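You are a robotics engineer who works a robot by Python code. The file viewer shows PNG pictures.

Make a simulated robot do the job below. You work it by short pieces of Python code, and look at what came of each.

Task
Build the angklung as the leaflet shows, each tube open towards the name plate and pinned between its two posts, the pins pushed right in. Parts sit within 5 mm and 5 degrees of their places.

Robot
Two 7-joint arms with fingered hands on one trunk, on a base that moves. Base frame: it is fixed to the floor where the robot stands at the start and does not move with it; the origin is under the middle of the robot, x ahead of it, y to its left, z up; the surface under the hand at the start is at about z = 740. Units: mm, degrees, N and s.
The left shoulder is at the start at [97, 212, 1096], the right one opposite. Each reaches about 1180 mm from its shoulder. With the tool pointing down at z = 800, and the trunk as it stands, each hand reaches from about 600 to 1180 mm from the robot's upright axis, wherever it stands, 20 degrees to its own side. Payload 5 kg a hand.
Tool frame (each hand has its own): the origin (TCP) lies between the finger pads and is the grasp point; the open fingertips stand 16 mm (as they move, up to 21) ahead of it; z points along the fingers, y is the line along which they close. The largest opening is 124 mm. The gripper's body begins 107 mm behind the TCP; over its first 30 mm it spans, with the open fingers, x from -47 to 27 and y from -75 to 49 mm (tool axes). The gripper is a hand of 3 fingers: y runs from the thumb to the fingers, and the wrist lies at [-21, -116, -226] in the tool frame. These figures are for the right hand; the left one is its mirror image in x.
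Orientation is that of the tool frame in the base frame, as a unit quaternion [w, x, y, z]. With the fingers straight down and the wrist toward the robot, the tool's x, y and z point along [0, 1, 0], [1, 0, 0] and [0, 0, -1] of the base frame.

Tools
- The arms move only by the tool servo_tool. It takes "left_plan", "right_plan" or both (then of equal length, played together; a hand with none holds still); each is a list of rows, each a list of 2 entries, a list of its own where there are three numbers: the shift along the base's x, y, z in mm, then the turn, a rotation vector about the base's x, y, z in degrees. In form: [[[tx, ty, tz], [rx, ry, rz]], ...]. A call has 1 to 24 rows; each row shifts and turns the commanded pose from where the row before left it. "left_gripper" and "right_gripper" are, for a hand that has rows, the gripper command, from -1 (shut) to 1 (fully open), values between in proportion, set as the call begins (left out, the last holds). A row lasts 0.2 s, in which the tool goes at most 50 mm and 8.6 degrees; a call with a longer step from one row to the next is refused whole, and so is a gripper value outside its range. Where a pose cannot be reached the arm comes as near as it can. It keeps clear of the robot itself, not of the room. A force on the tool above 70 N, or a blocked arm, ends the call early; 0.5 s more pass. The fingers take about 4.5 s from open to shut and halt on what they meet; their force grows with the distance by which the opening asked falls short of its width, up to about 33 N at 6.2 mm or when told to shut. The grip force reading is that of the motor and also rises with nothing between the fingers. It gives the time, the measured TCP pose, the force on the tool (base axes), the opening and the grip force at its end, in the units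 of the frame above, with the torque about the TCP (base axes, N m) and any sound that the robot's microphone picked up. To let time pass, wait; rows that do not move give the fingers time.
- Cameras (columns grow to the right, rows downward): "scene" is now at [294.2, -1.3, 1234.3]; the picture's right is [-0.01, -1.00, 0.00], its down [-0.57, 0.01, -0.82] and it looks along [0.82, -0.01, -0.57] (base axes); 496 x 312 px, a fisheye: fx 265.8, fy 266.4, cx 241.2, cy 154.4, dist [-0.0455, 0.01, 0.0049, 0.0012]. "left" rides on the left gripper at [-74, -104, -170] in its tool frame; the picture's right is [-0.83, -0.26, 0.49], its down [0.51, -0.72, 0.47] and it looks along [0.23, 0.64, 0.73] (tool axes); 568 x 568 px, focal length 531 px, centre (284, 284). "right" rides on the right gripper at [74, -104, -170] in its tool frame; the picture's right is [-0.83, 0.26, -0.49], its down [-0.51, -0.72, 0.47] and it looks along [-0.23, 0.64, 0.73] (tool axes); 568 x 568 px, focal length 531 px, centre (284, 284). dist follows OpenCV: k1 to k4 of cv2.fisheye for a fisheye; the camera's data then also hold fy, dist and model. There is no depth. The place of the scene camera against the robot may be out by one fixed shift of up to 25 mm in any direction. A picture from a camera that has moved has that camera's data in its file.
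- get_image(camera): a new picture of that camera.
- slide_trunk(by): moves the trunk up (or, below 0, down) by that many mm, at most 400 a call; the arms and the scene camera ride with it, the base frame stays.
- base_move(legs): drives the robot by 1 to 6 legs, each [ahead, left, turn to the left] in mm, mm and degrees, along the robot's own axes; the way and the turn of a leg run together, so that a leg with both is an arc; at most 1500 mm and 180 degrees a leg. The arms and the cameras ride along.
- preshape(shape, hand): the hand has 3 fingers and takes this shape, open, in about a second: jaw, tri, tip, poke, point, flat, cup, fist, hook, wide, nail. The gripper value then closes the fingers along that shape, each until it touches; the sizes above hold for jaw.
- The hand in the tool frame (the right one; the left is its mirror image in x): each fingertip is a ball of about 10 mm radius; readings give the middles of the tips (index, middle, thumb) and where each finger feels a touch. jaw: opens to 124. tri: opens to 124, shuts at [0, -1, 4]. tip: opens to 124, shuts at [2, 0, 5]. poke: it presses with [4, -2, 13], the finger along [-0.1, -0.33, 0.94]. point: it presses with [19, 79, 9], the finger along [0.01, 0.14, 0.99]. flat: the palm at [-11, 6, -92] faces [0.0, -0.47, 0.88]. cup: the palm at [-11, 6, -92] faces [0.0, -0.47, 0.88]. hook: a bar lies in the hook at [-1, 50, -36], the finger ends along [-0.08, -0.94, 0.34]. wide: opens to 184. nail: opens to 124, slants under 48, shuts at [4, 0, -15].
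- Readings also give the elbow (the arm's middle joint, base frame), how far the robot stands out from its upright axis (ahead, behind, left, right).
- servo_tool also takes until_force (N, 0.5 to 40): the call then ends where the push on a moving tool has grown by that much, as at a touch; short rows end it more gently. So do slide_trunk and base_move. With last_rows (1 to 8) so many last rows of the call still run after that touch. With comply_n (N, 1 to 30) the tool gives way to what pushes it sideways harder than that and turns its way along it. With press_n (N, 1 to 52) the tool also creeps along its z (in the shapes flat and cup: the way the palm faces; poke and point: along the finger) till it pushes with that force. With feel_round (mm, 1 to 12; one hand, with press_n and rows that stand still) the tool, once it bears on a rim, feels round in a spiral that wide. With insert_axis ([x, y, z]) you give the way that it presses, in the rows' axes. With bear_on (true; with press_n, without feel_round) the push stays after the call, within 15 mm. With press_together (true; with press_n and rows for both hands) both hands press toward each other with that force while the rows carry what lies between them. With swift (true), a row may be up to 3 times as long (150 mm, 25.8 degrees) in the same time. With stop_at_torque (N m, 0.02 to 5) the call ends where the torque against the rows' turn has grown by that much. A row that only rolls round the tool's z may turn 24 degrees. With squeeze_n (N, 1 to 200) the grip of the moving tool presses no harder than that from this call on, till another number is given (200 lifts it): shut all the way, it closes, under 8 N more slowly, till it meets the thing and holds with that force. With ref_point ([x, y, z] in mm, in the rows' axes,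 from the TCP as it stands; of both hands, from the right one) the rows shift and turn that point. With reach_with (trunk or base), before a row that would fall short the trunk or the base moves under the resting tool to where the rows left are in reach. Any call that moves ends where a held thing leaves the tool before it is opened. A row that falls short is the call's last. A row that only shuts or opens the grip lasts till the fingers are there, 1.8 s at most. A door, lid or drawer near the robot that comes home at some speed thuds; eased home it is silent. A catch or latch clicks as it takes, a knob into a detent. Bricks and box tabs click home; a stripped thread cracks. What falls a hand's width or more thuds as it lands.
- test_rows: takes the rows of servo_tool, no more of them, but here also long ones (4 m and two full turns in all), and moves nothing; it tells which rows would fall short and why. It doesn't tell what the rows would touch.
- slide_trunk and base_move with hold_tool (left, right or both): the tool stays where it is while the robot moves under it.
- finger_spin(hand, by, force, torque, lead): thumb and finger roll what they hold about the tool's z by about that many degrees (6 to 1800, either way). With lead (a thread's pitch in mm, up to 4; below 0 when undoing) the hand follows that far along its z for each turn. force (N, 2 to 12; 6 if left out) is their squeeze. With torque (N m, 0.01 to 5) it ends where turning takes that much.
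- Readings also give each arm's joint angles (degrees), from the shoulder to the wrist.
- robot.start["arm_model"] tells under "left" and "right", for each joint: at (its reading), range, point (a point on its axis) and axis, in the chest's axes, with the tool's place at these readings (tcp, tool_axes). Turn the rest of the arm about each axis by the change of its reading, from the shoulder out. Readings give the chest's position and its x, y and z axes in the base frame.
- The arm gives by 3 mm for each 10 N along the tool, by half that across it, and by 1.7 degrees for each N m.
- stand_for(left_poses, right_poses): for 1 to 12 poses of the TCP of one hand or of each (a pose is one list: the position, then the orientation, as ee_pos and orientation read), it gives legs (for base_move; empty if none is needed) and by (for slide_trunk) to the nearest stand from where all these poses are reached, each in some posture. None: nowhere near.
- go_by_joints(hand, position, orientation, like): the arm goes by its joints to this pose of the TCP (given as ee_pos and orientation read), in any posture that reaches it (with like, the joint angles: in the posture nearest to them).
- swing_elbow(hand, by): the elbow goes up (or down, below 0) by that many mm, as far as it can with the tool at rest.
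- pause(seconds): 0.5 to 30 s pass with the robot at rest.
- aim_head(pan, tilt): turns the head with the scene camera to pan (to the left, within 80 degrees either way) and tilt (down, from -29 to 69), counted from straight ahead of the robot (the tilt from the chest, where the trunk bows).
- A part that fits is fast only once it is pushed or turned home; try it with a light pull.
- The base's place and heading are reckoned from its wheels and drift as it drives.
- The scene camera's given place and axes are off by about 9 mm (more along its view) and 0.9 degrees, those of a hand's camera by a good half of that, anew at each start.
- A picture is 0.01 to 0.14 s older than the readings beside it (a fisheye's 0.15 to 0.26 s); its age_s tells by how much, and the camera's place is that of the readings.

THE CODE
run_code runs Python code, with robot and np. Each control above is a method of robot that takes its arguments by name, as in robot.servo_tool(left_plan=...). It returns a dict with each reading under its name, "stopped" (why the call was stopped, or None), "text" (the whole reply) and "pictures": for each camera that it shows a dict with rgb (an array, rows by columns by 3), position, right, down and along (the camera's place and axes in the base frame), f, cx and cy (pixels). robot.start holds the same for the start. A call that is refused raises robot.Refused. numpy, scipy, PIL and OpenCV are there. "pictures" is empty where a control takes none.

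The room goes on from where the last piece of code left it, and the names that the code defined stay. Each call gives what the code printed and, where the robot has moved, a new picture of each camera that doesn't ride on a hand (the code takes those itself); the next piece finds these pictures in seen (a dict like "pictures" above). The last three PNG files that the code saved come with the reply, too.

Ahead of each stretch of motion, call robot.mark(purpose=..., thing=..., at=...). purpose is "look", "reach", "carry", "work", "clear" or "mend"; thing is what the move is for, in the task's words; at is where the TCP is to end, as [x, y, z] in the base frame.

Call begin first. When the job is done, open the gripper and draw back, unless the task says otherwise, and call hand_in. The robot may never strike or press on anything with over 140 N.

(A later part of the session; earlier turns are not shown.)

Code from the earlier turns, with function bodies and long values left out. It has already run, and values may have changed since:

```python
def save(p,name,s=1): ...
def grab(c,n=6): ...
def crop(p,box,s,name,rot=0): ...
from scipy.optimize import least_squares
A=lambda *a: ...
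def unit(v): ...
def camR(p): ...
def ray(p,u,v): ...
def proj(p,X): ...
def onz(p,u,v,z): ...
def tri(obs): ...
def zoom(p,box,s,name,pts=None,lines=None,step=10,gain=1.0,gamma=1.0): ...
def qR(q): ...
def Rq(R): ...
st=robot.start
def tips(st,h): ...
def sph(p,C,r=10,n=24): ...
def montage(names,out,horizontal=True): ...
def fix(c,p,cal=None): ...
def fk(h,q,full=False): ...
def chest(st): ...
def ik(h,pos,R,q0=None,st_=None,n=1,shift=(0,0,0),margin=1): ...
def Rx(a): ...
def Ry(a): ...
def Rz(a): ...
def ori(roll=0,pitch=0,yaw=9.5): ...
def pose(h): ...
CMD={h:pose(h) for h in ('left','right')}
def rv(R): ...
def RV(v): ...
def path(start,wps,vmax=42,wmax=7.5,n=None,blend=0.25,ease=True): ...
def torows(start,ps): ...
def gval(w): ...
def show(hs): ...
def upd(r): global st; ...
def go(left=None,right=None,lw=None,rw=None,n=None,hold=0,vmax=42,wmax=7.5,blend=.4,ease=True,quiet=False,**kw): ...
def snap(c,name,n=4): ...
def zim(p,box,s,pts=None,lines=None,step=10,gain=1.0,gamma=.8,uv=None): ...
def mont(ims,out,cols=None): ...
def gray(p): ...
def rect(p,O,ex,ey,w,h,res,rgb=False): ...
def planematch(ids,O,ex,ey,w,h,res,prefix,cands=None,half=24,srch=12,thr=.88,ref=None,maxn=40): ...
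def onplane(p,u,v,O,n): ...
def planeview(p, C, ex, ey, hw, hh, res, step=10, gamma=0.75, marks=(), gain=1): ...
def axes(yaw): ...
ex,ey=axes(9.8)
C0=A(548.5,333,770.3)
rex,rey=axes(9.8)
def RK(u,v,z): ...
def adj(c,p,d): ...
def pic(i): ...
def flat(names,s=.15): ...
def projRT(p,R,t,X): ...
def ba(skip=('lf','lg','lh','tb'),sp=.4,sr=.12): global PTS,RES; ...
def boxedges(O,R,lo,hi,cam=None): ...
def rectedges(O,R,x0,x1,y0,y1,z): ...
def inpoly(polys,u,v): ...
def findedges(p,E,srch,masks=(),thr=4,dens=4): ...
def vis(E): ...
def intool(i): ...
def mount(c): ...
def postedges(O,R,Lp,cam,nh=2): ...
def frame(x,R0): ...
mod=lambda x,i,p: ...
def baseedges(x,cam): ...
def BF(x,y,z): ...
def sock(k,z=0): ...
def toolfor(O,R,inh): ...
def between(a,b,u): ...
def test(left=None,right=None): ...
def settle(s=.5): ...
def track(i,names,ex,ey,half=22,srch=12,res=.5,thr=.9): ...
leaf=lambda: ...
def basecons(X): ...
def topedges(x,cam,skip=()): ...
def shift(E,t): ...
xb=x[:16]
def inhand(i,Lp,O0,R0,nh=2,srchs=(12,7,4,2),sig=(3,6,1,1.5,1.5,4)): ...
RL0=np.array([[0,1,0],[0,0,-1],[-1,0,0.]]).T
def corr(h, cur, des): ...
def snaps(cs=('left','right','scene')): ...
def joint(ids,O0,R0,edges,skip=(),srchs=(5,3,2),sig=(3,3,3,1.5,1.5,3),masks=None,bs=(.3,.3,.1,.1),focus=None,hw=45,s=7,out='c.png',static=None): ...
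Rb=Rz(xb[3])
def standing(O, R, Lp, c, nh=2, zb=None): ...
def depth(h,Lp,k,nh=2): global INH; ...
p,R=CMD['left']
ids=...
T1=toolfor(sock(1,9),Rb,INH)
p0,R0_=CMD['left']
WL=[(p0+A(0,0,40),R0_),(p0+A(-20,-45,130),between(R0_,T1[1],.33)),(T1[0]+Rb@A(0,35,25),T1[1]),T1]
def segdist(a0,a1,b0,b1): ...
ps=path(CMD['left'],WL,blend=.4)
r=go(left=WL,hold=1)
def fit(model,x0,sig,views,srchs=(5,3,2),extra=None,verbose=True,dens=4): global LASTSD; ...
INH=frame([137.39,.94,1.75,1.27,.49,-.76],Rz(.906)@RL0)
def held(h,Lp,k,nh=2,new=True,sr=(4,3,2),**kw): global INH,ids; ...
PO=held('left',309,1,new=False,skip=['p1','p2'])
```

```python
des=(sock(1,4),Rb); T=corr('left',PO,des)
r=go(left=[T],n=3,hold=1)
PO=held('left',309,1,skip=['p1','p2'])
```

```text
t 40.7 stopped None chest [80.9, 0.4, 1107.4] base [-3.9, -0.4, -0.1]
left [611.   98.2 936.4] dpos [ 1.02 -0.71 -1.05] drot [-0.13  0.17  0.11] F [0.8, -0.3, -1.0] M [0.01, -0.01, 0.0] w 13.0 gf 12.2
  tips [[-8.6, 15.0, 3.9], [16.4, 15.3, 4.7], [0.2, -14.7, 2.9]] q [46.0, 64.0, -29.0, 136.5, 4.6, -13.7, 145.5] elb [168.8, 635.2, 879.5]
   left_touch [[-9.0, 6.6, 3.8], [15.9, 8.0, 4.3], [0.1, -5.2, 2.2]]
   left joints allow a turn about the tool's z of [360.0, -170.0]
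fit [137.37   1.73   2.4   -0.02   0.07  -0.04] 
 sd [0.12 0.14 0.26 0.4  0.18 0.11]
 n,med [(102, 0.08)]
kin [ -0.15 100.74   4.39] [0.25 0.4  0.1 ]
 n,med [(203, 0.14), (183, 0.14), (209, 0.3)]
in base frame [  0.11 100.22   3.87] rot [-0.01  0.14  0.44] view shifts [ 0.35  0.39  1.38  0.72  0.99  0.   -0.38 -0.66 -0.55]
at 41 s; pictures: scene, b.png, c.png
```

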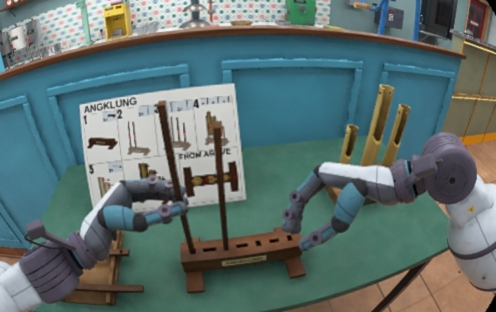

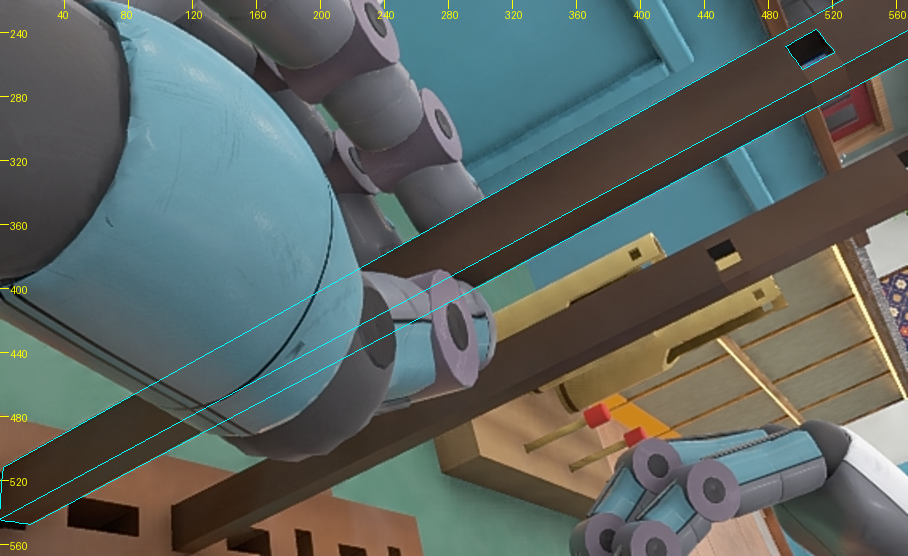

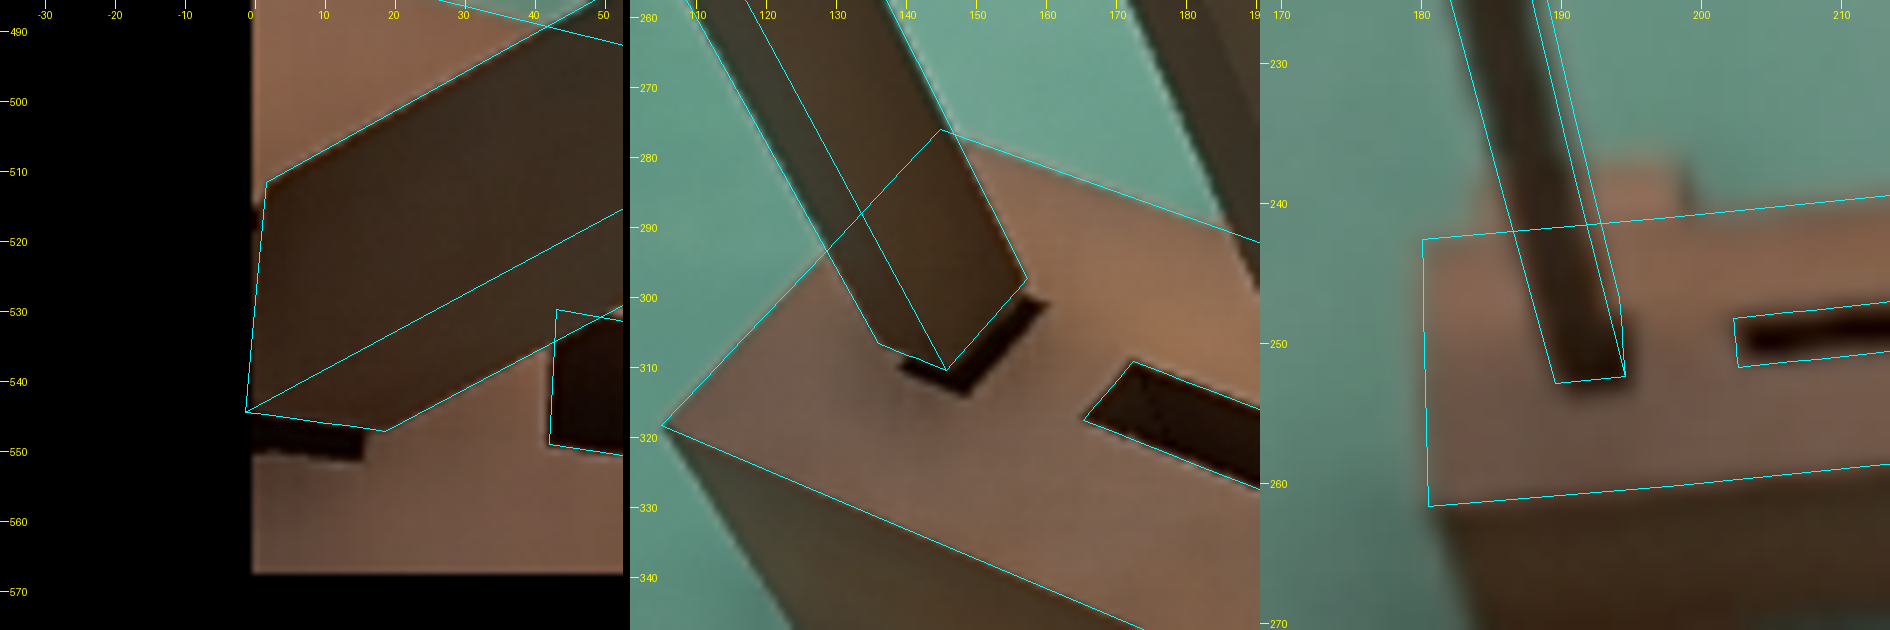

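```python
def rows(h,steps,**kw):
    rw=[[np.array(s,float).round(3).tolist(),[0,0,0]] for s in steps]
    r=upd(robot.servo_tool(**{h+'_plan':rw},**kw))
    CMD[h]=(CMD[h][0]+np.sum(steps,0),CMD[h][1]); show([h])
    if r['stopped'] or 'press_n' in kw or 'comply_n' in kw: CMD[h]=(pose(h)[0],CMD[h][1])
    return r
def seat(h,k):
    d=sock(k,0)-PO[0]; d[2]=0
    robot.mark(purpose='work',thing='post',at=(CMD[h][0]+A(0,0,-40)).tolist())
    return rows(h,[d,A(0,0,-1.5),A(0,0,-2),A(0,0,-3)]+[A(0,0,-4.8)]*6+[A(0,0,-2.5)]*5,until_force=6)
r=seat('left',1)
def depth(h,Lp,k,nh=2,sr=(5,3,2),skip=None):
    global INH,ids
    ids=snaps(); i=ids[0 if h=='left' else 1]
    INH,im=inhand(i,Lp,*INH,nh=nh,srchs=sr)
    p_,R_=pose(h); O0,R0=p_+R_@INH[0],R_@INH[1]
    return joint(ids,O0,R0,lambda O,R,c:standing(O,R,Lp,c,nh),skip=skip or [f'p{k}'],focus=sock(k,20),hw=90,s=3.5)
PO=depth('left',309,1,skip=['p1','p2'])
```

```text
t 42.4 stopped stopped in row 6 (left hand): the force on the tool changed by as much as was asked; the commanded pose now lies on the row's line, as far along as the tool got chest [80.7, 0.4, 1107.4] base [-3.9, -0.4, -0.1]
left [611.3  97.2 934.3] dpos [ 1.23 -0.53 44.65] drot [-0.13  0.17  0.11] F [-0.1, 0.0, 0.0] M [0.02, 0.01, -0.01] w 13.0 gf 12.0
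  tips [[-8.9, 14.0, 4.4], [16.4, 15.3, 4.7], [-1.3, -14.6, 3.0]] q [45.6, 63.6, -28.9, 136.4, 4.6, -13.7, 144.9] elb [167.2, 632.8, 876.1]
   left_touch [[-9.3, 7.3, 4.4], [15.9, 7.9, 3.7], [-0.7, -7.5, 3.0]]
   left joints allow a turn about the tool's z of [360.0, -170.0]
   stopped in row 6 (left hand) the force on the tool changed by as much as was asked; the commanded pose now lies on the row's line, as far along as the tool got
fit [139.68   2.78   1.03   0.47   0.54   0.54] 
 sd [0.24 0.2  0.34 0.42 0.21 0.12]
 n,med [(83, 0.11)]
 n,med [(185, 0.11), (161, 0.14), (192, 0.37)]
in base frame [  0.64 100.74  -0.26] rot [ 0.7  -0.29  0.17] view shifts [ 0.17  0.94 -1.84  0.65  1.01  0.3  -0.35 -0.68 -0.64]
at 42 s; pictures: scene, c.png
```

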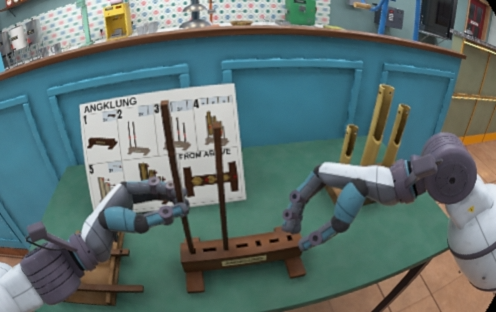

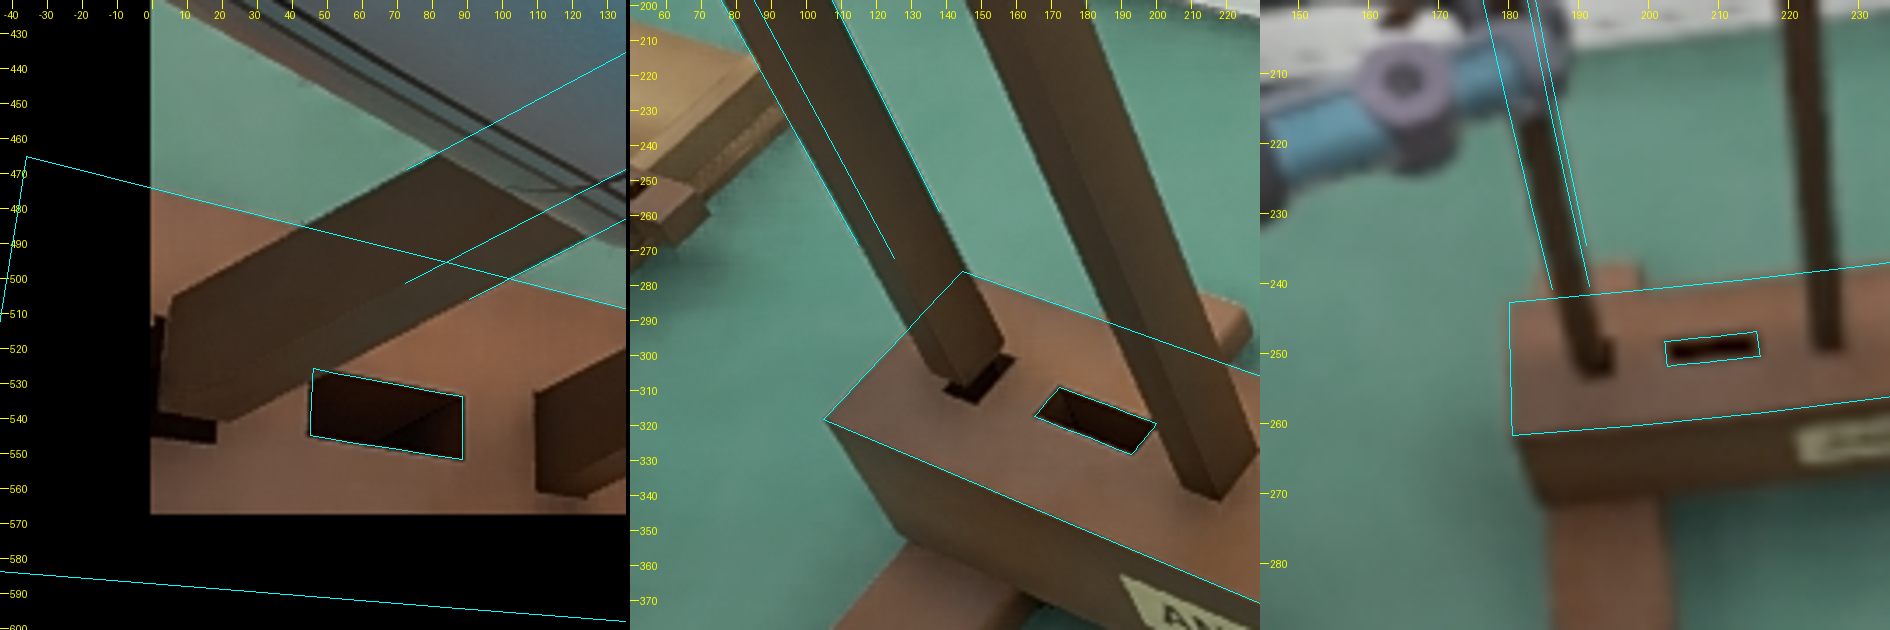

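```python
INH=(INH[0]-A(3.5,0,0),INH[1])
PO=held('left',309,1,new=False,sr=(6,4,3,2),skip=['p1','p2'])
```

```text
fit [139.71   2.72   0.9    0.02   0.06  -0.03] 
 sd [0.19 0.18 0.32 0.42 0.2  0.12]
 n,med [(85, 0.1)]
kin [  0.89 101.22  -0.07] [ 0.86 -0.09 -0.4 ]
 n,med [(199, 0.12), (180, 0.15), (204, 0.42)]
in base frame [  0.53 100.61  -1.37] rot [ 0.69 -0.28 -0.03] view shifts [-0.07  1.36 -1.49  0.72  1.    0.21 -0.52 -0.7  -0.31]
at 42 s; pictures: b.png, c.png
```

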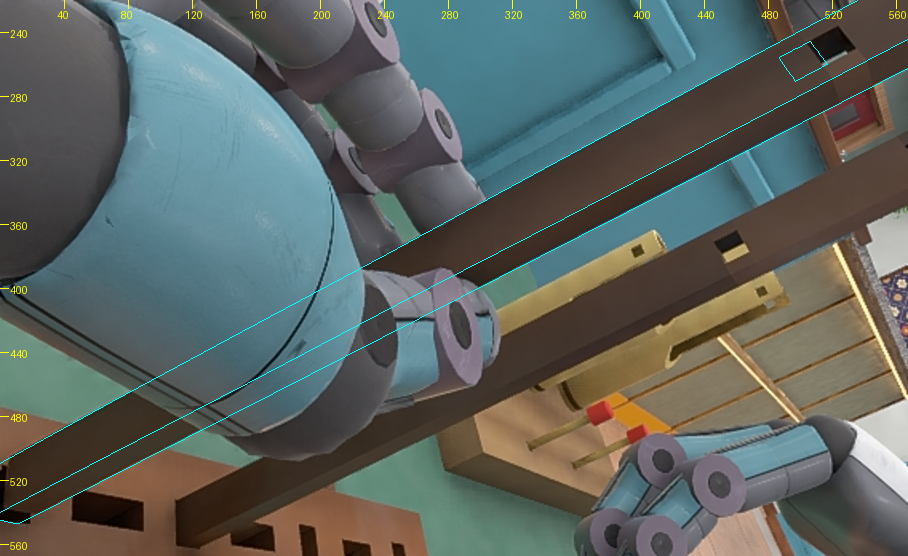

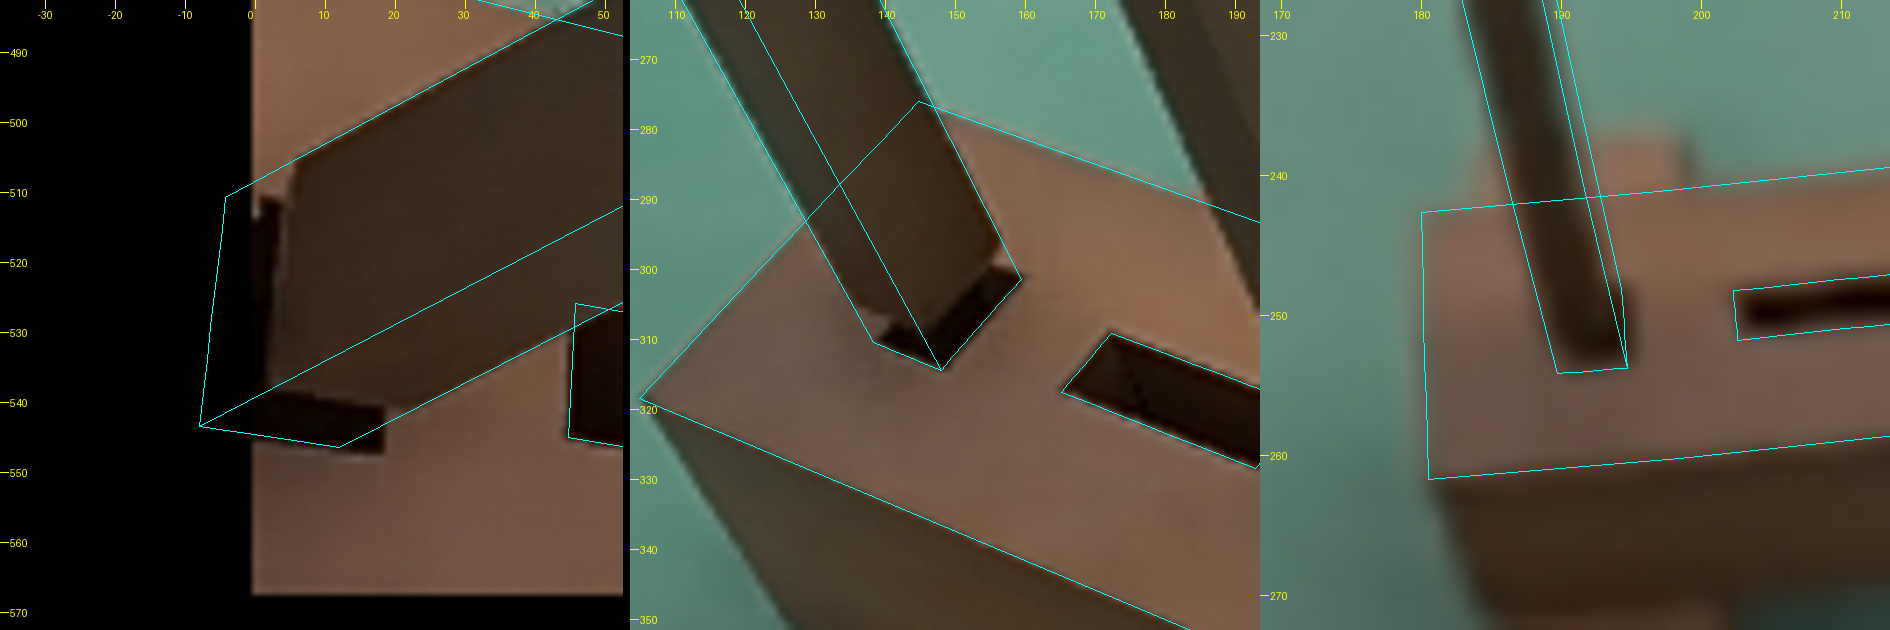

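```python
INH=(INH[0]-A(7.5,0,0),INH[1])
PO=held('left',309,1,new=False,sr=(4,3,2),skip=['p1','p2'],srchs=(3,2))
d=sock(1,3)-PO[0]; print(d)
robot.mark(purpose='mend',thing='second long post',at=(CMD['left'][0]+d).tolist())
r=rows('left',[d*1.1,A(0,0,0)])
PO=held('left',309,1,skip=['p1','p2'],srchs=(3,2))
```

```text
fit [133.4    2.46   0.62  -0.01   0.1   -0.04] 
 sd [0.14 0.13 0.17 0.4  0.19 0.12]
 n,med [(106, 0.1)]
kin [  0.73 101.5    6.26] [ 0.95 -0.05 -0.39]
 n,med [(206, 0.12), (179, 0.13), (208, 0.33)]
in base frame [  0.6  100.64   4.11] rot [ 0.7  -0.29 -0.  ] view shifts [ 0.16  1.01 -1.8   0.68  1.03  0.27 -0.55 -0.84 -0.26]
[-0.32 -1.67 -1.11]
t 43.1 stopped None chest [80.8, 0.4, 1107.4] base [-3.9, -0.4, -0.1]
left [609.6  95.8 931.2] dpos [-1.35  0.44 -1.87] drot [-0.13  0.17  0.11] F [0.4, 0.5, -0.6] M [0.0, 0.03, -0.03] w 9.7 gf 11.9
  tips [[-8.0, 13.8, 4.8], [14.4, 15.0, 5.4], [-1.3, -14.5, 4.0]] q [45.7, 63.2, -29.2, 136.3, 4.5, -13.8, 144.7] elb [166.0, 631.6, 874.9]
   left_touch [[-8.4, 7.4, 4.5], [15.4, 8.1, 5.5], [-1.5, -6.0, 4.5]]
   left joints allow a turn about the tool's z of [360.0, -170.0]
fit [133.7    3.09   1.97   0.18  -0.02   0.2 ] 
 sd [0.14 0.13 0.18 0.41 0.19 0.12]
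 n,med [(106, 0.11)]
kin [-0.53 99.06  2.83] [ 0.93 -0.25 -0.57]
 n,med [(222, 0.16), (179, 0.16), (212, 0.38)]
in base frame [ 0.76 97.26  2.18] rot [ 0.49 -0.69 -0.23] view shifts [ 0.28  1.39  0.89  0.85  0.86  0.14 -0.71 -0.35 -0.13]
at 43 s; pictures: scene, b.png, c.png
```

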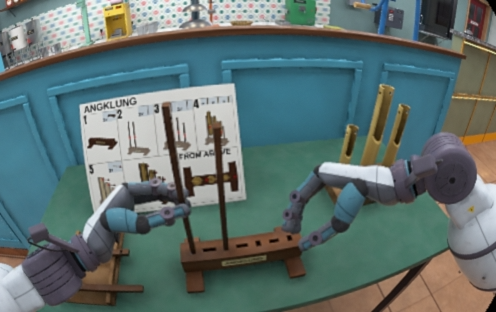

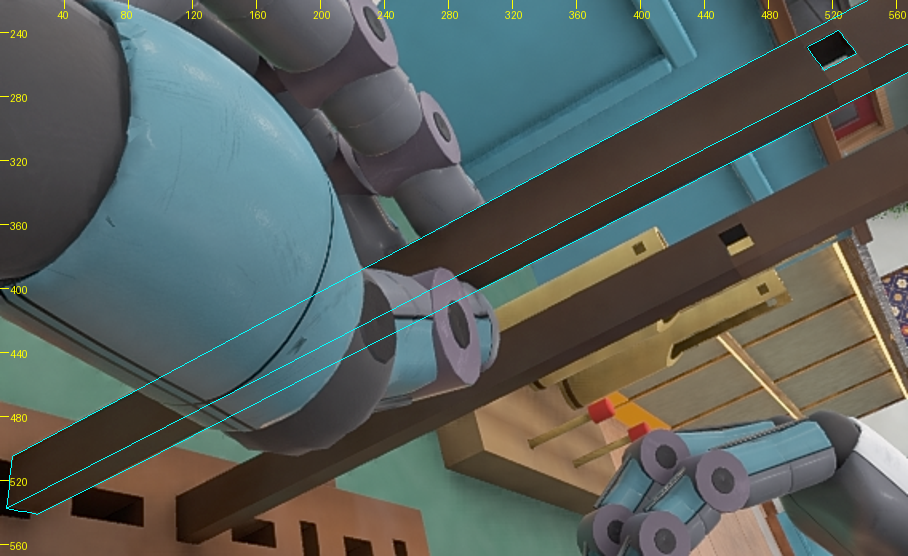

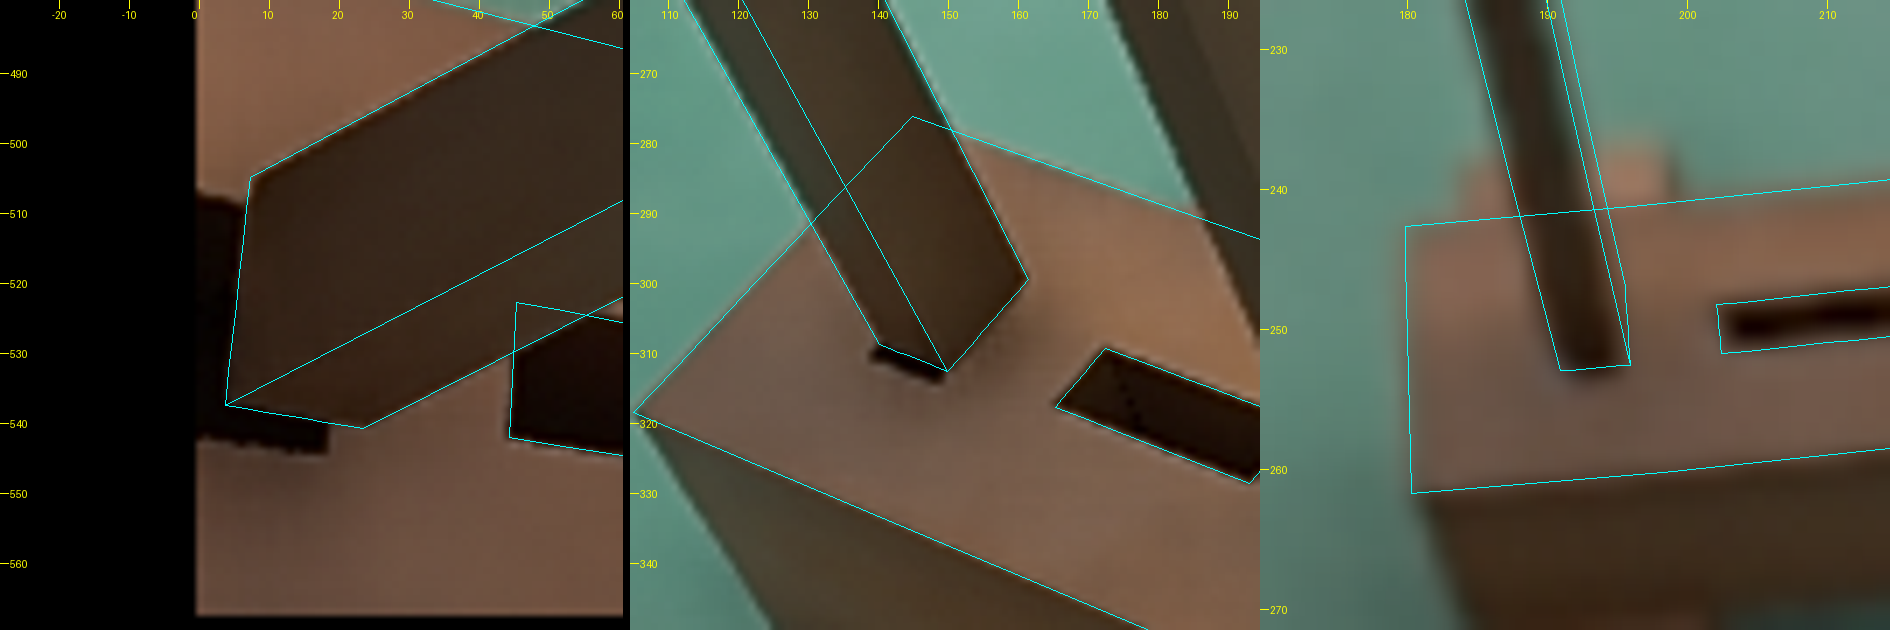

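```python
d=sock(1,3)-PO[0]; d[2]=0
r=rows('left',[d*.9,A(0,0,-.6),d*.1+A(0,0,-1),A(0,0,-1),A(0,0,-1.2),A(0,0,-1.5)],until_force=3)
PO=held('left',309,1,skip=['p1','p2'],srchs=(3,2))
```

```text
t 44.7 stopped None chest [80.8, 0.4, 1107.4] base [-3.9, -0.4, -0.1]
left [609.5  96.5 926.6] dpos [-0.4  -0.49 -1.17] drot [0.05 0.12 0.16] F [0.2, -0.3, -0.3] M [0.0, -0.01, 0.01] w 9.8 gf 12.1
  tips [[-8.0, 13.8, 4.8], [14.4, 15.0, 5.4], [-1.3, -14.5, 4.0]] q [44.5, 63.1, -28.6, 136.0, 4.1, -13.2, 144.5] elb [163.9, 632.8, 871.7]
   left_touch [[-8.0, 6.7, 4.5], [15.5, 8.2, 5.1], [-0.5, -6.9, 3.6]]
   left joints allow a turn about the tool's z of [360.0, -170.0]
fit [133.93   3.92   4.58  -0.    -0.98   0.34] 
 sd [0.12 0.12 0.17 0.4  0.18 0.11]
 n,med [(108, 0.1)]
kin [ 0.53 97.57 -2.02] [ 0.13 -0.68 -0.5 ]
 n,med [(154, 0.13), (180, 0.17), (204, 0.31)]
in base frame [ 0.25 99.25 -0.91] rot [ 0.82 -0.96  1.45] view shifts [ 1.03  0.65 -1.23  0.76  0.95  0.24 -0.87  0.35 -0.03]
at 45 s; pictures: scene, b.png, c.png
```

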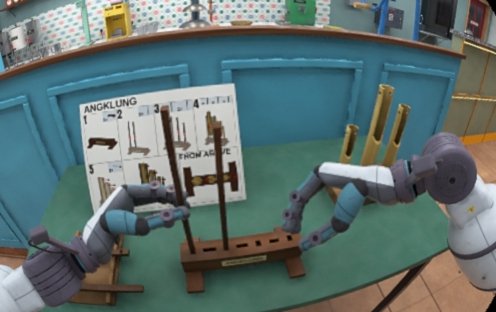

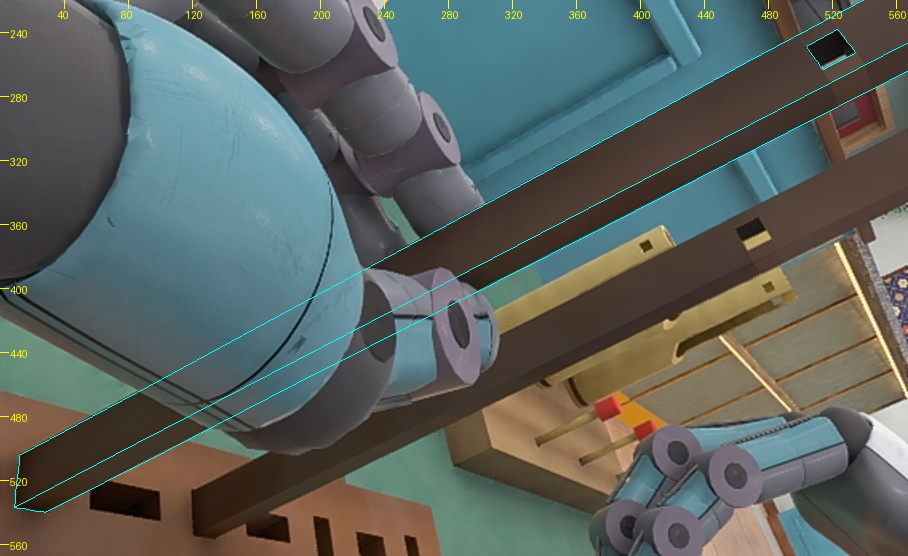

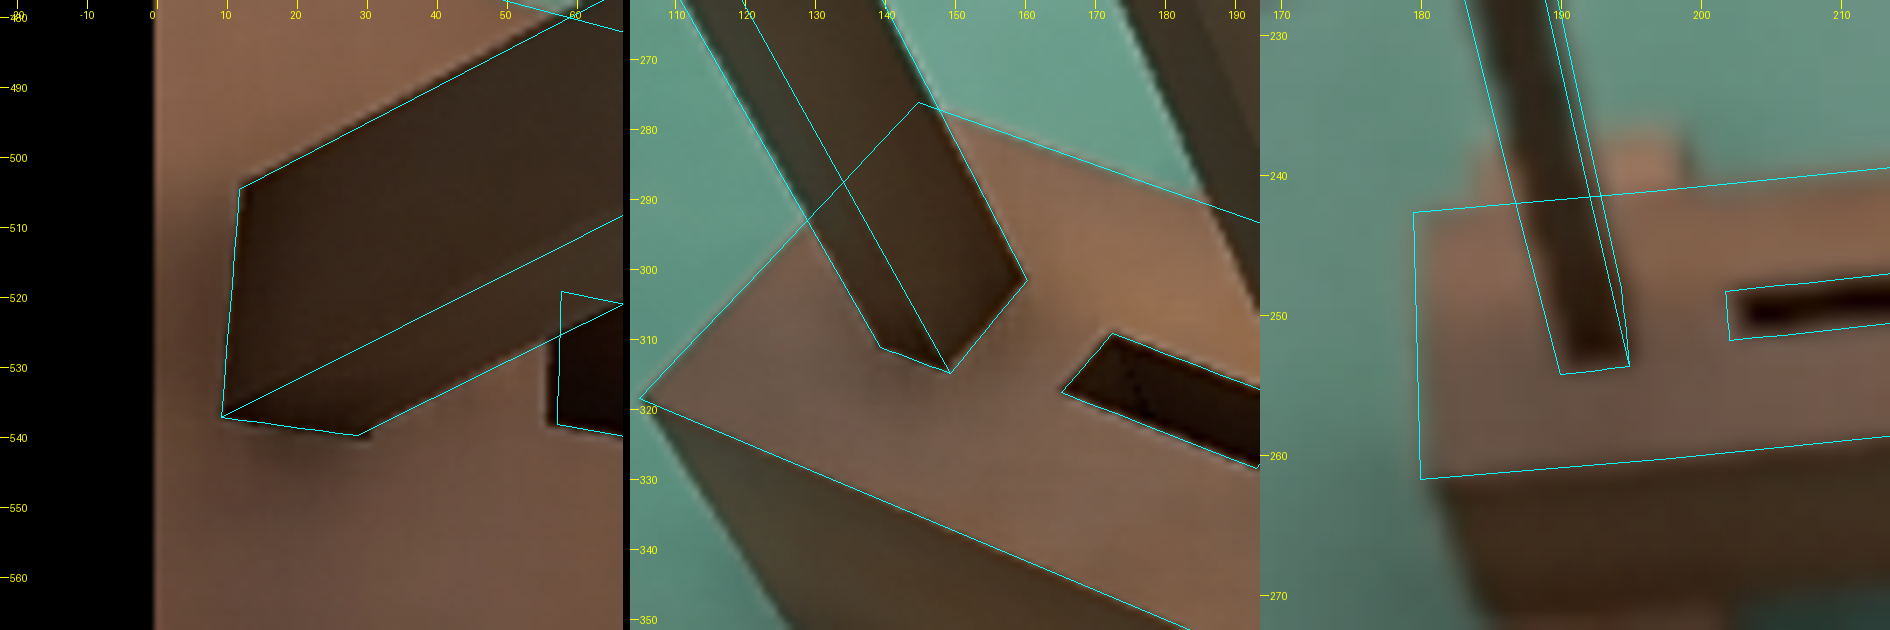

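```python
robot.mark(purpose='work',thing='second long post',at=(CMD['left'][0]+A(0,0,-33)).tolist())
e=Rb@A(1.8,1.0,0)
r=rows('left',[e/2+A(0,0,-4)]*2+[A(0,0,-4.8)]*4+[A(0,0,-2)]*7,until_force=5)
PO=depth('left',309,1,sr=(6,4,3,2),skip=['p1','p2'])
```

```text
t 47.5 stopped stopped in row 12 (left hand): the force on the tool changed by as much as was asked; the commanded pose now lies on the row's line, as far along as the tool got chest [80.6, 0.4, 1107.4] base [-3.9, -0.4, -0.1]
left [611.1  98.  892.7] dpos [-0.4  -0.28  6.13] drot [-0.05 -0.    0.16] F [0.5, 0.3, 1.2] M [-0.03, -0.01, -0.03] w 9.8 gf 12.3
  tips [[-8.0, 13.8, 4.8], [14.4, 15.0, 5.4], [-0.9, -15.1, 3.0]] q [40.9, 60.5, -28.0, 133.5, 2.4, -10.3, 142.3] elb [150.9, 620.1, 850.1]
   left_touch [[-8.1, 7.0, 4.4], [15.1, 6.4, 5.5], [-1.2, -7.5, 4.0]]
   left joints allow a turn about the tool's z of [360.0, -170.0]
   stopped in row 12 (left hand) the force on the tool changed by as much as was asked; the commanded pose now lies on the row's line, as far along as the tool got
fit [133.82   0.89   3.57   0.64   0.11  -1.1 ] 
 sd [0.13 0.27 0.5  0.45 0.23 0.14]
 n,med [(77, 0.13)]
 n,med [(176, 0.12), (215, 0.17), (183, 0.26)]
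in base frame [  0.14  99.16 -35.24] rot [ 0.55 -0.18  0.26] view shifts [ 0.34  2.08  0.51  0.59  0.67  0.48 -1.1   0.47  0.31]
at 48 s; pictures: scene, c.png
```

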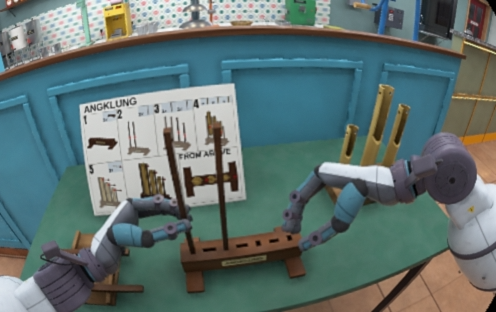

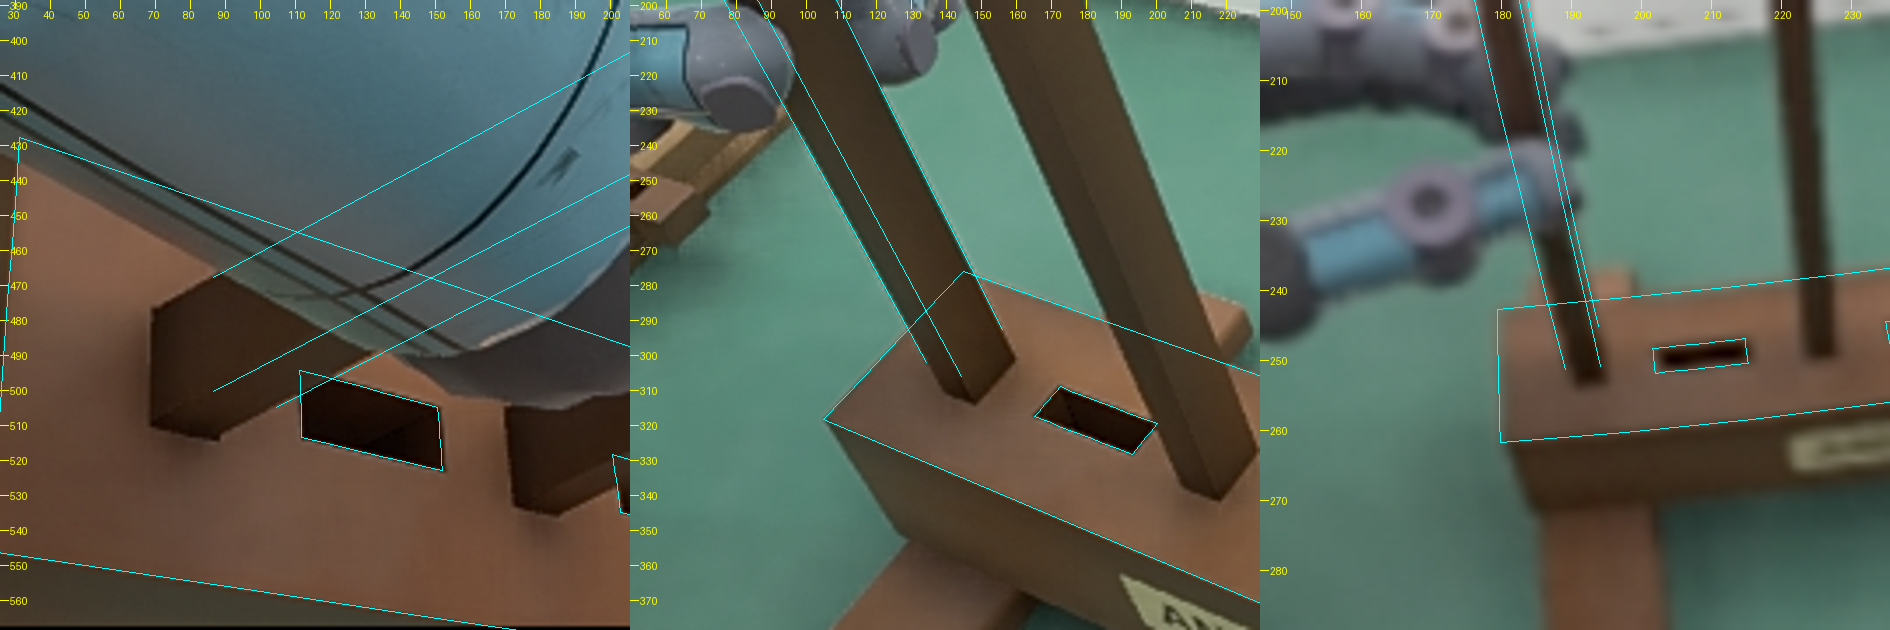

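```python
def trace(h,ps,q0=None,every=2):
    q=st[h+'_joint angles'] if q0 is None else q0; out=[]
    for k,(p,R) in enumerate(ps):
        e,q,el,wr=ik(h,p,R,q0=q)[0]; out.append((e,q,el,wr))
        if k%every==0 or k==len(ps)-1: print(k,p.round(),e,q,el,wr)
    return out
planeview(pic(ids[2]),C0,ex,ey,170,100,.3).save('a.png')
RD=ori(0,0,9.8)
WR=[(A(520,-60,880),ori(75,0,12)),(A(510,150,870),ori(60,0,10)),(RK(18,-42.5,830),ori(5,0,9.8)),(RK(18,-42.5,792),RD)]
p,R=CMD['left']
WL=[(p+Rb@A(0,70,5),R),(A(590,480,950),ori(-50,0,5))]
o=trace('right',path(CMD['right'],WR,blend=.4)); o=trace('left',path(CMD['left'],WL,blend=.4),every=4)
def testp(left=None,right=None,n=22):
    a={h+'_plan':torows(CMD[h],path(CMD[h],w,n=n,blend=.4)) for h,w in (('left',left),('right',right)) if w}
    print(robot.test_rows(**a)['text'])
testp(WL,WR)
```

```text
0 [573. -94. 896.] 0.0 [  63.   51.  -20.  131.  -98.   68. -137.] [ 268. -576.  835.] [ 536. -295. 1047.]
2 [555. -82. 890.] 0.0 [  52.   50.  -15.  133.  -97.   59. -134.] [ 219. -574.  806.] [ 510. -305. 1004.]
4 [534. -65. 884.] 0.0 [  41.   47.  -11.  136.  -97.   50. -131.] [ 164. -557.  770.] [ 477. -303.  954.]
6 [520. -20. 879.] 0.0 [  39.   41.  -14.  138. -107.   48. -123.] [ 155. -522.  734.] [ 453. -260.  932.]
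8 [515.  54. 875.] 0.0 [  45.   32.  -23.  141. -125.   57. -114.] [ 197. -451.  692.] [ 442. -180.  944.]
10 [511. 127. 870.] 0.0 [  52.   22.  -33.  141. -141.   69. -108.] [ 252. -373.  671.] [434. -96. 965.]
12 [510. 182. 862.] 0.0 [  60.   14.  -43.  138. -152.   83. -106.] [ 314. -306.  678.] [428. -18. 995.]
14 [510. 224. 851.] 0.0 [  69.    7.  -52.  134. -160.   97. -106.] [ 377. -244.  707.] [ 421.   61. 1025.]
16 [510. 265. 841.] 0.0 [  78.    1.  -61.  126. -163.  108. -105.] [ 434. -185.  755.] [ 412.  149. 1045.]
18 [510. 305. 829.] 0.0 [  93.   -5.  -73.  116. -156.  114.  -98.] [ 500. -139.  846.] [ 403.  242. 1051.]
20 [510. 308. 792.] 0.0 [  95.   -5.  -79.  113. -156.  114.  -97.] [ 506. -132.  858.] [ 399.  267. 1017.]
0 [609. 111. 894.] 0.0 [ 39.  62. -26. 133.   3.  -9. 143.] [143. 627. 859.] [453. 312. 874.]
4 [597. 251. 912.] 0.0 [ -7.  81.  22. 130.   1.   7. 153.] [  81.  687. 1029.] [447. 455. 934.]
8 [592. 402. 937.] 15.7 [-65.  77.  88. 118. -23.  27. 171.] [  27.  687. 1107.] [ 451.  602. 1011.]
11 [590. 480. 950.] 25.2 [-65.  76.  93. 111. -30.  38. 171.] [  15.  685. 1113.] [ 454.  672. 1050.]
every row is in reach
left fingertips at the last pose, as now bent (base frame): [[604.0, 473.0, 953.0], [603.0, 488.0, 935.0], [574.0, 476.0, 949.0]]
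right fingertips at the last pose, as now bent (base frame): [[528.0, 319.0, 789.0], [531.0, 296.0, 789.0], [489.0, 304.0, 790.0]]
at 48 s; pictures: scene, a.png
```

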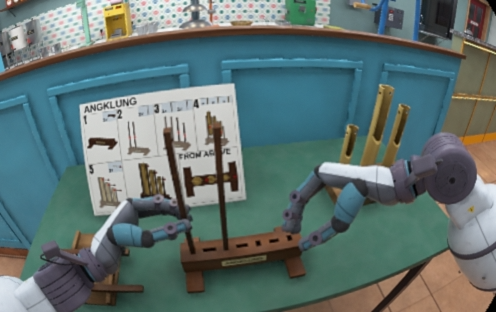

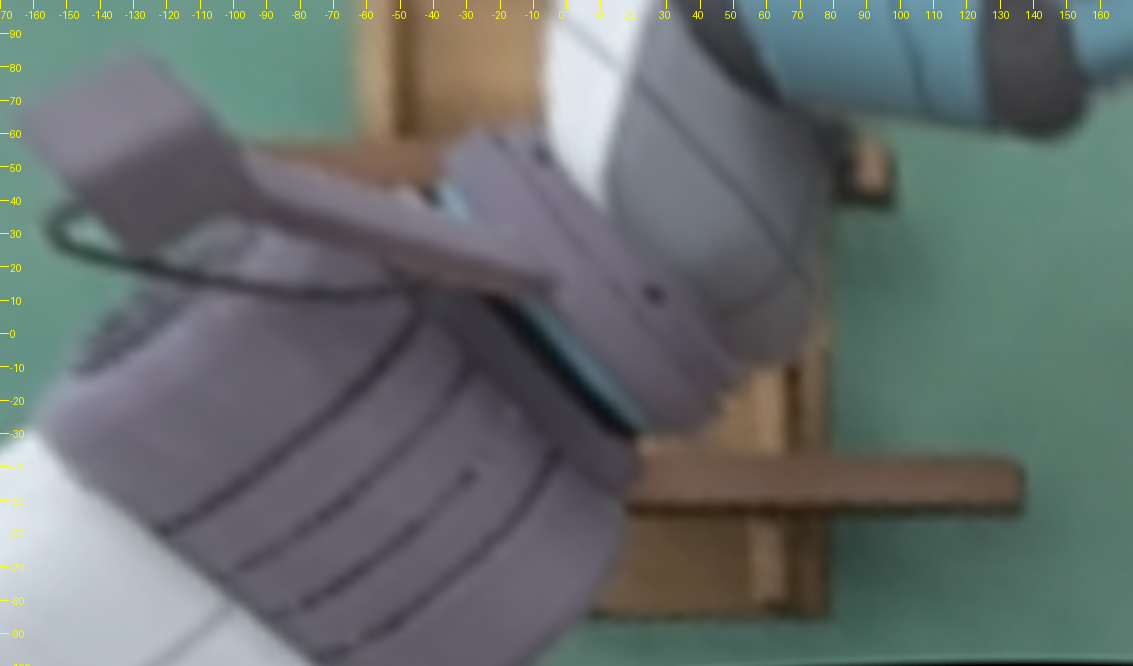

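```python
p,R=CMD['left']
robot.mark(purpose='clear',thing='second long post',at=(p+Rb@A(0,70,20)).tolist())
r=go(left=[],lw=26,n=1,quiet=True)
r=go(left=[(p+Rb@A(0,70,20),Rb@Rx(15)@Rb.T@R)],n=4)
idsA=snaps()
robot.mark(purpose='reach',thing='middle post',at=RK(18,-42.5,768).tolist())
b0=np.array(st['robot x, y, heading'])
r=upd(robot.base_move(legs=[[-70,60,0]]))
b1=np.array(st['robot x, y, heading']); print(b1-b0)
for h in CMD: CMD[h]=pose(h)
show(['left','right'])
ids=snaps()
mont([zim(pic(i),(0,0,568,568),1.6,step=40,lines=vis(topedges(xb,None))) for i in ids[:2]],'a.png')
```

```text
t 50.1 stopped None chest [80.9, 0.3, 1107.3] base [-3.9, -0.4, -0.1]
left [600.1 168.3 909.5] dpos [ 0.83  1.31 -3.2 ] drot [-0.15  0.27  0.02] F [0.6, -0.4, 1.3] M [-0.01, 0.03, -0.02] w 24.7 gf 0.0
  tips [[-8.7, 21.7, 5.5], [15.7, 22.7, 5.5], [-1.0, -24.1, 3.8]] q [46.1, 81.8, -29.9, 136.7, 11.4, -10.8, 141.8] elb [145.2, 681.8, 1017.0]
   left joints allow a turn about the tool's z of [360.0, -170.0]
[-65.1  64.1   0.1]
t 52.0 stopped None chest [13.5, 60.1, 1107.9] base [-69.0, 63.7, 0.0]
left [533.1 225.2 911.4] dpos [0. 0. 0.] drot [0. 0. 0.] F [0.3, 0.7, 0.2] M [-0.02, 0.01, 0.02] w 24.7 gf 0.1
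  tips [[-8.7, 21.7, 5.5], [15.7, 22.7, 5.5], [-1.0, -24.1, 3.8]] q [46.3, 81.7, -30.1, 136.7, 11.5, -10.8, 141.7] elb [77.1, 744.7, 1015.1]
right [508.1 -37.8 897.9] dpos [0. 0. 0.] drot [0. 0. 0.] F [0.0, -0.8, 0.3] M [0.0, 0.02, 0.03] w 18.9 gf 0.1
  tips [[7.8, 19.1, 5.0], [-14.8, 19.6, 5.3], [0.2, -21.2, 4.2]] q [64.9, 51.1, -21.5, 130.5, -98.3, 69.6, -137.4] elb [206.6, -514.8, 840.8]
at 52 s; pictures: scene, a.png
```

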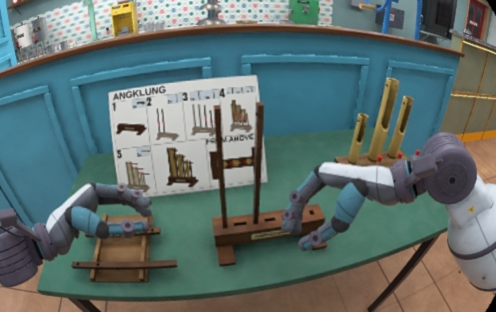

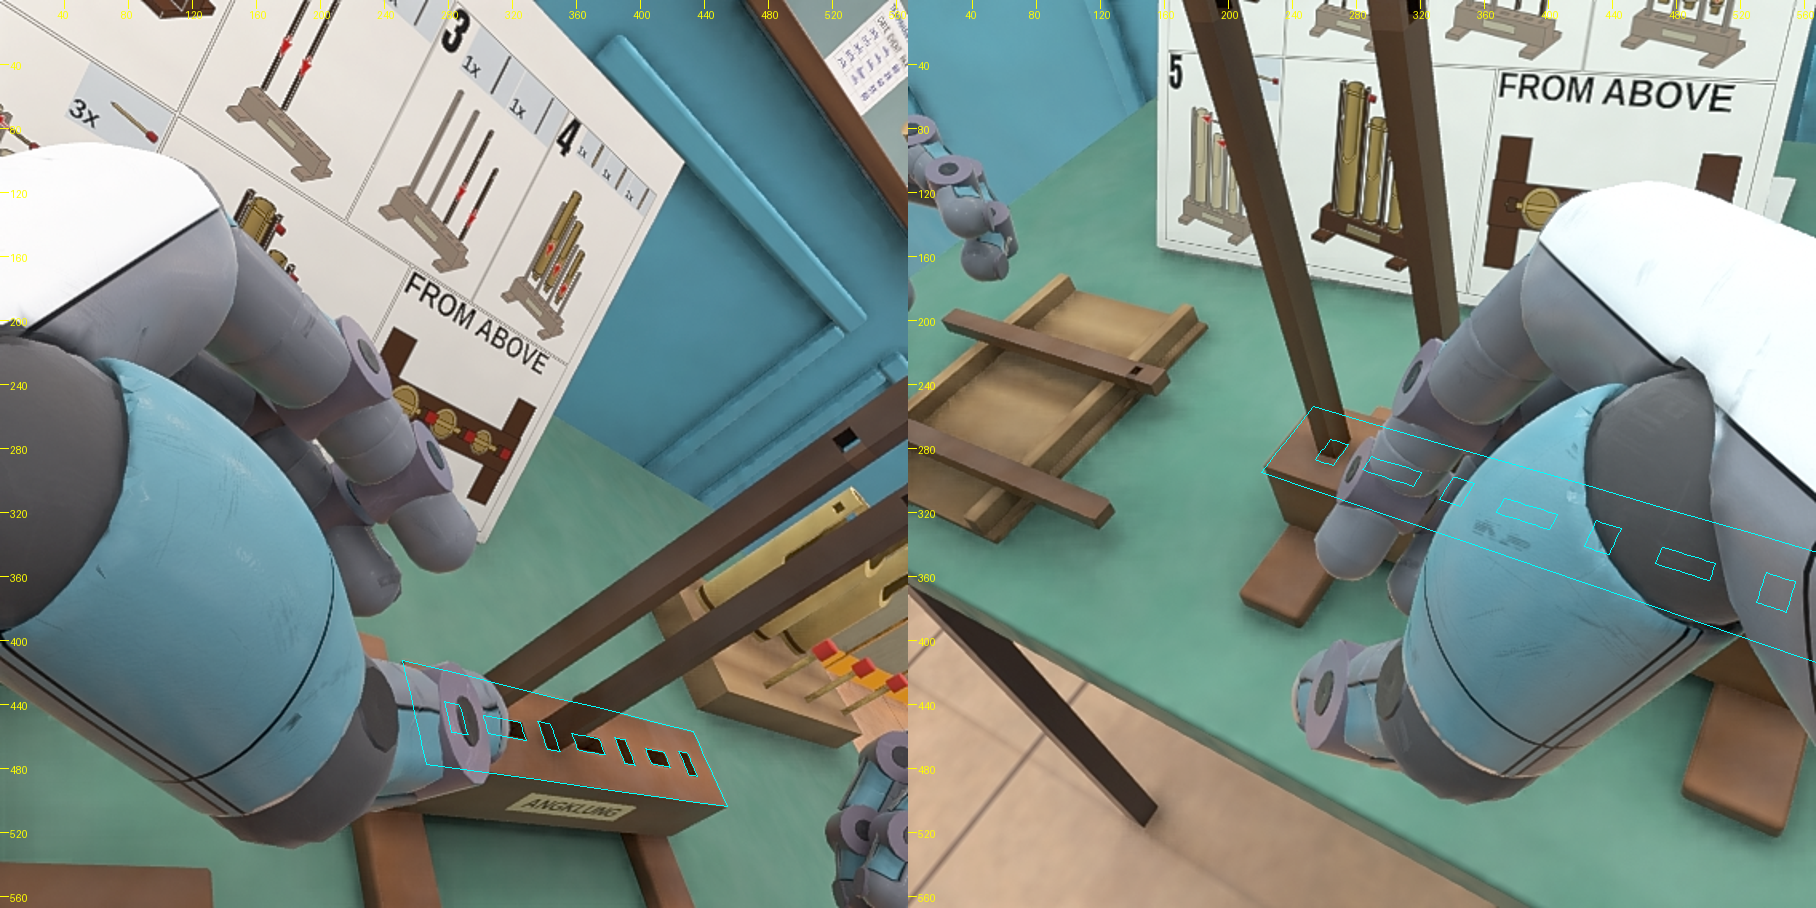

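```python
idsB=ids
Rg=ori(0,0,9.8); p,R=CMD['left']
robot.mark(purpose='reach',thing='short post',at=RK(-22,51,768).tolist())
r=go(left=[(RK(-22,45,845),between(R,Rg,.85)),(RK(-22,51,792),Rg)])
ids=snaps(); pl=pic(ids[0])
print([np.round([(t-C0)@rex,(t-C0)@rey,t[2]],1) for t in tips(st,'left')])
mont([planeview(pl,C0,ex,ey,170,80,.25),planeview(pic(ids[1]),C0,ex,ey,170,80,.25)],'a.png',1)
```

```text
t 54.8 stopped None chest [13.0, 59.5, 1107.1] base [-69.2, 63.8, 0.0]
left [593.9 366.2 792.5] dpos [-1.11  2.84  0.5 ] drot [-0.    0.    0.18] F [0.3, 0.5, -0.3] M [0.02, -0.02, 0.0] w 24.7 gf 0.0
  tips [[-9.3, 22.7, 4.8], [15.1, 22.5, 5.4], [-1.0, -24.1, 3.8]] q [83.8, 68.5, -53.4, 128.7, 43.3, -80.5, 65.7] elb [195.5, 707.0, 977.6]
   left joints allow a turn about the tool's z of [230.0, -100.0]
[array([-15.8,  73.1, 787.7]), array([-40.2,  72.8, 787.1]), array([-23.9,  26.3, 788.7])]
at 55 s; pictures: scene, a.png
```

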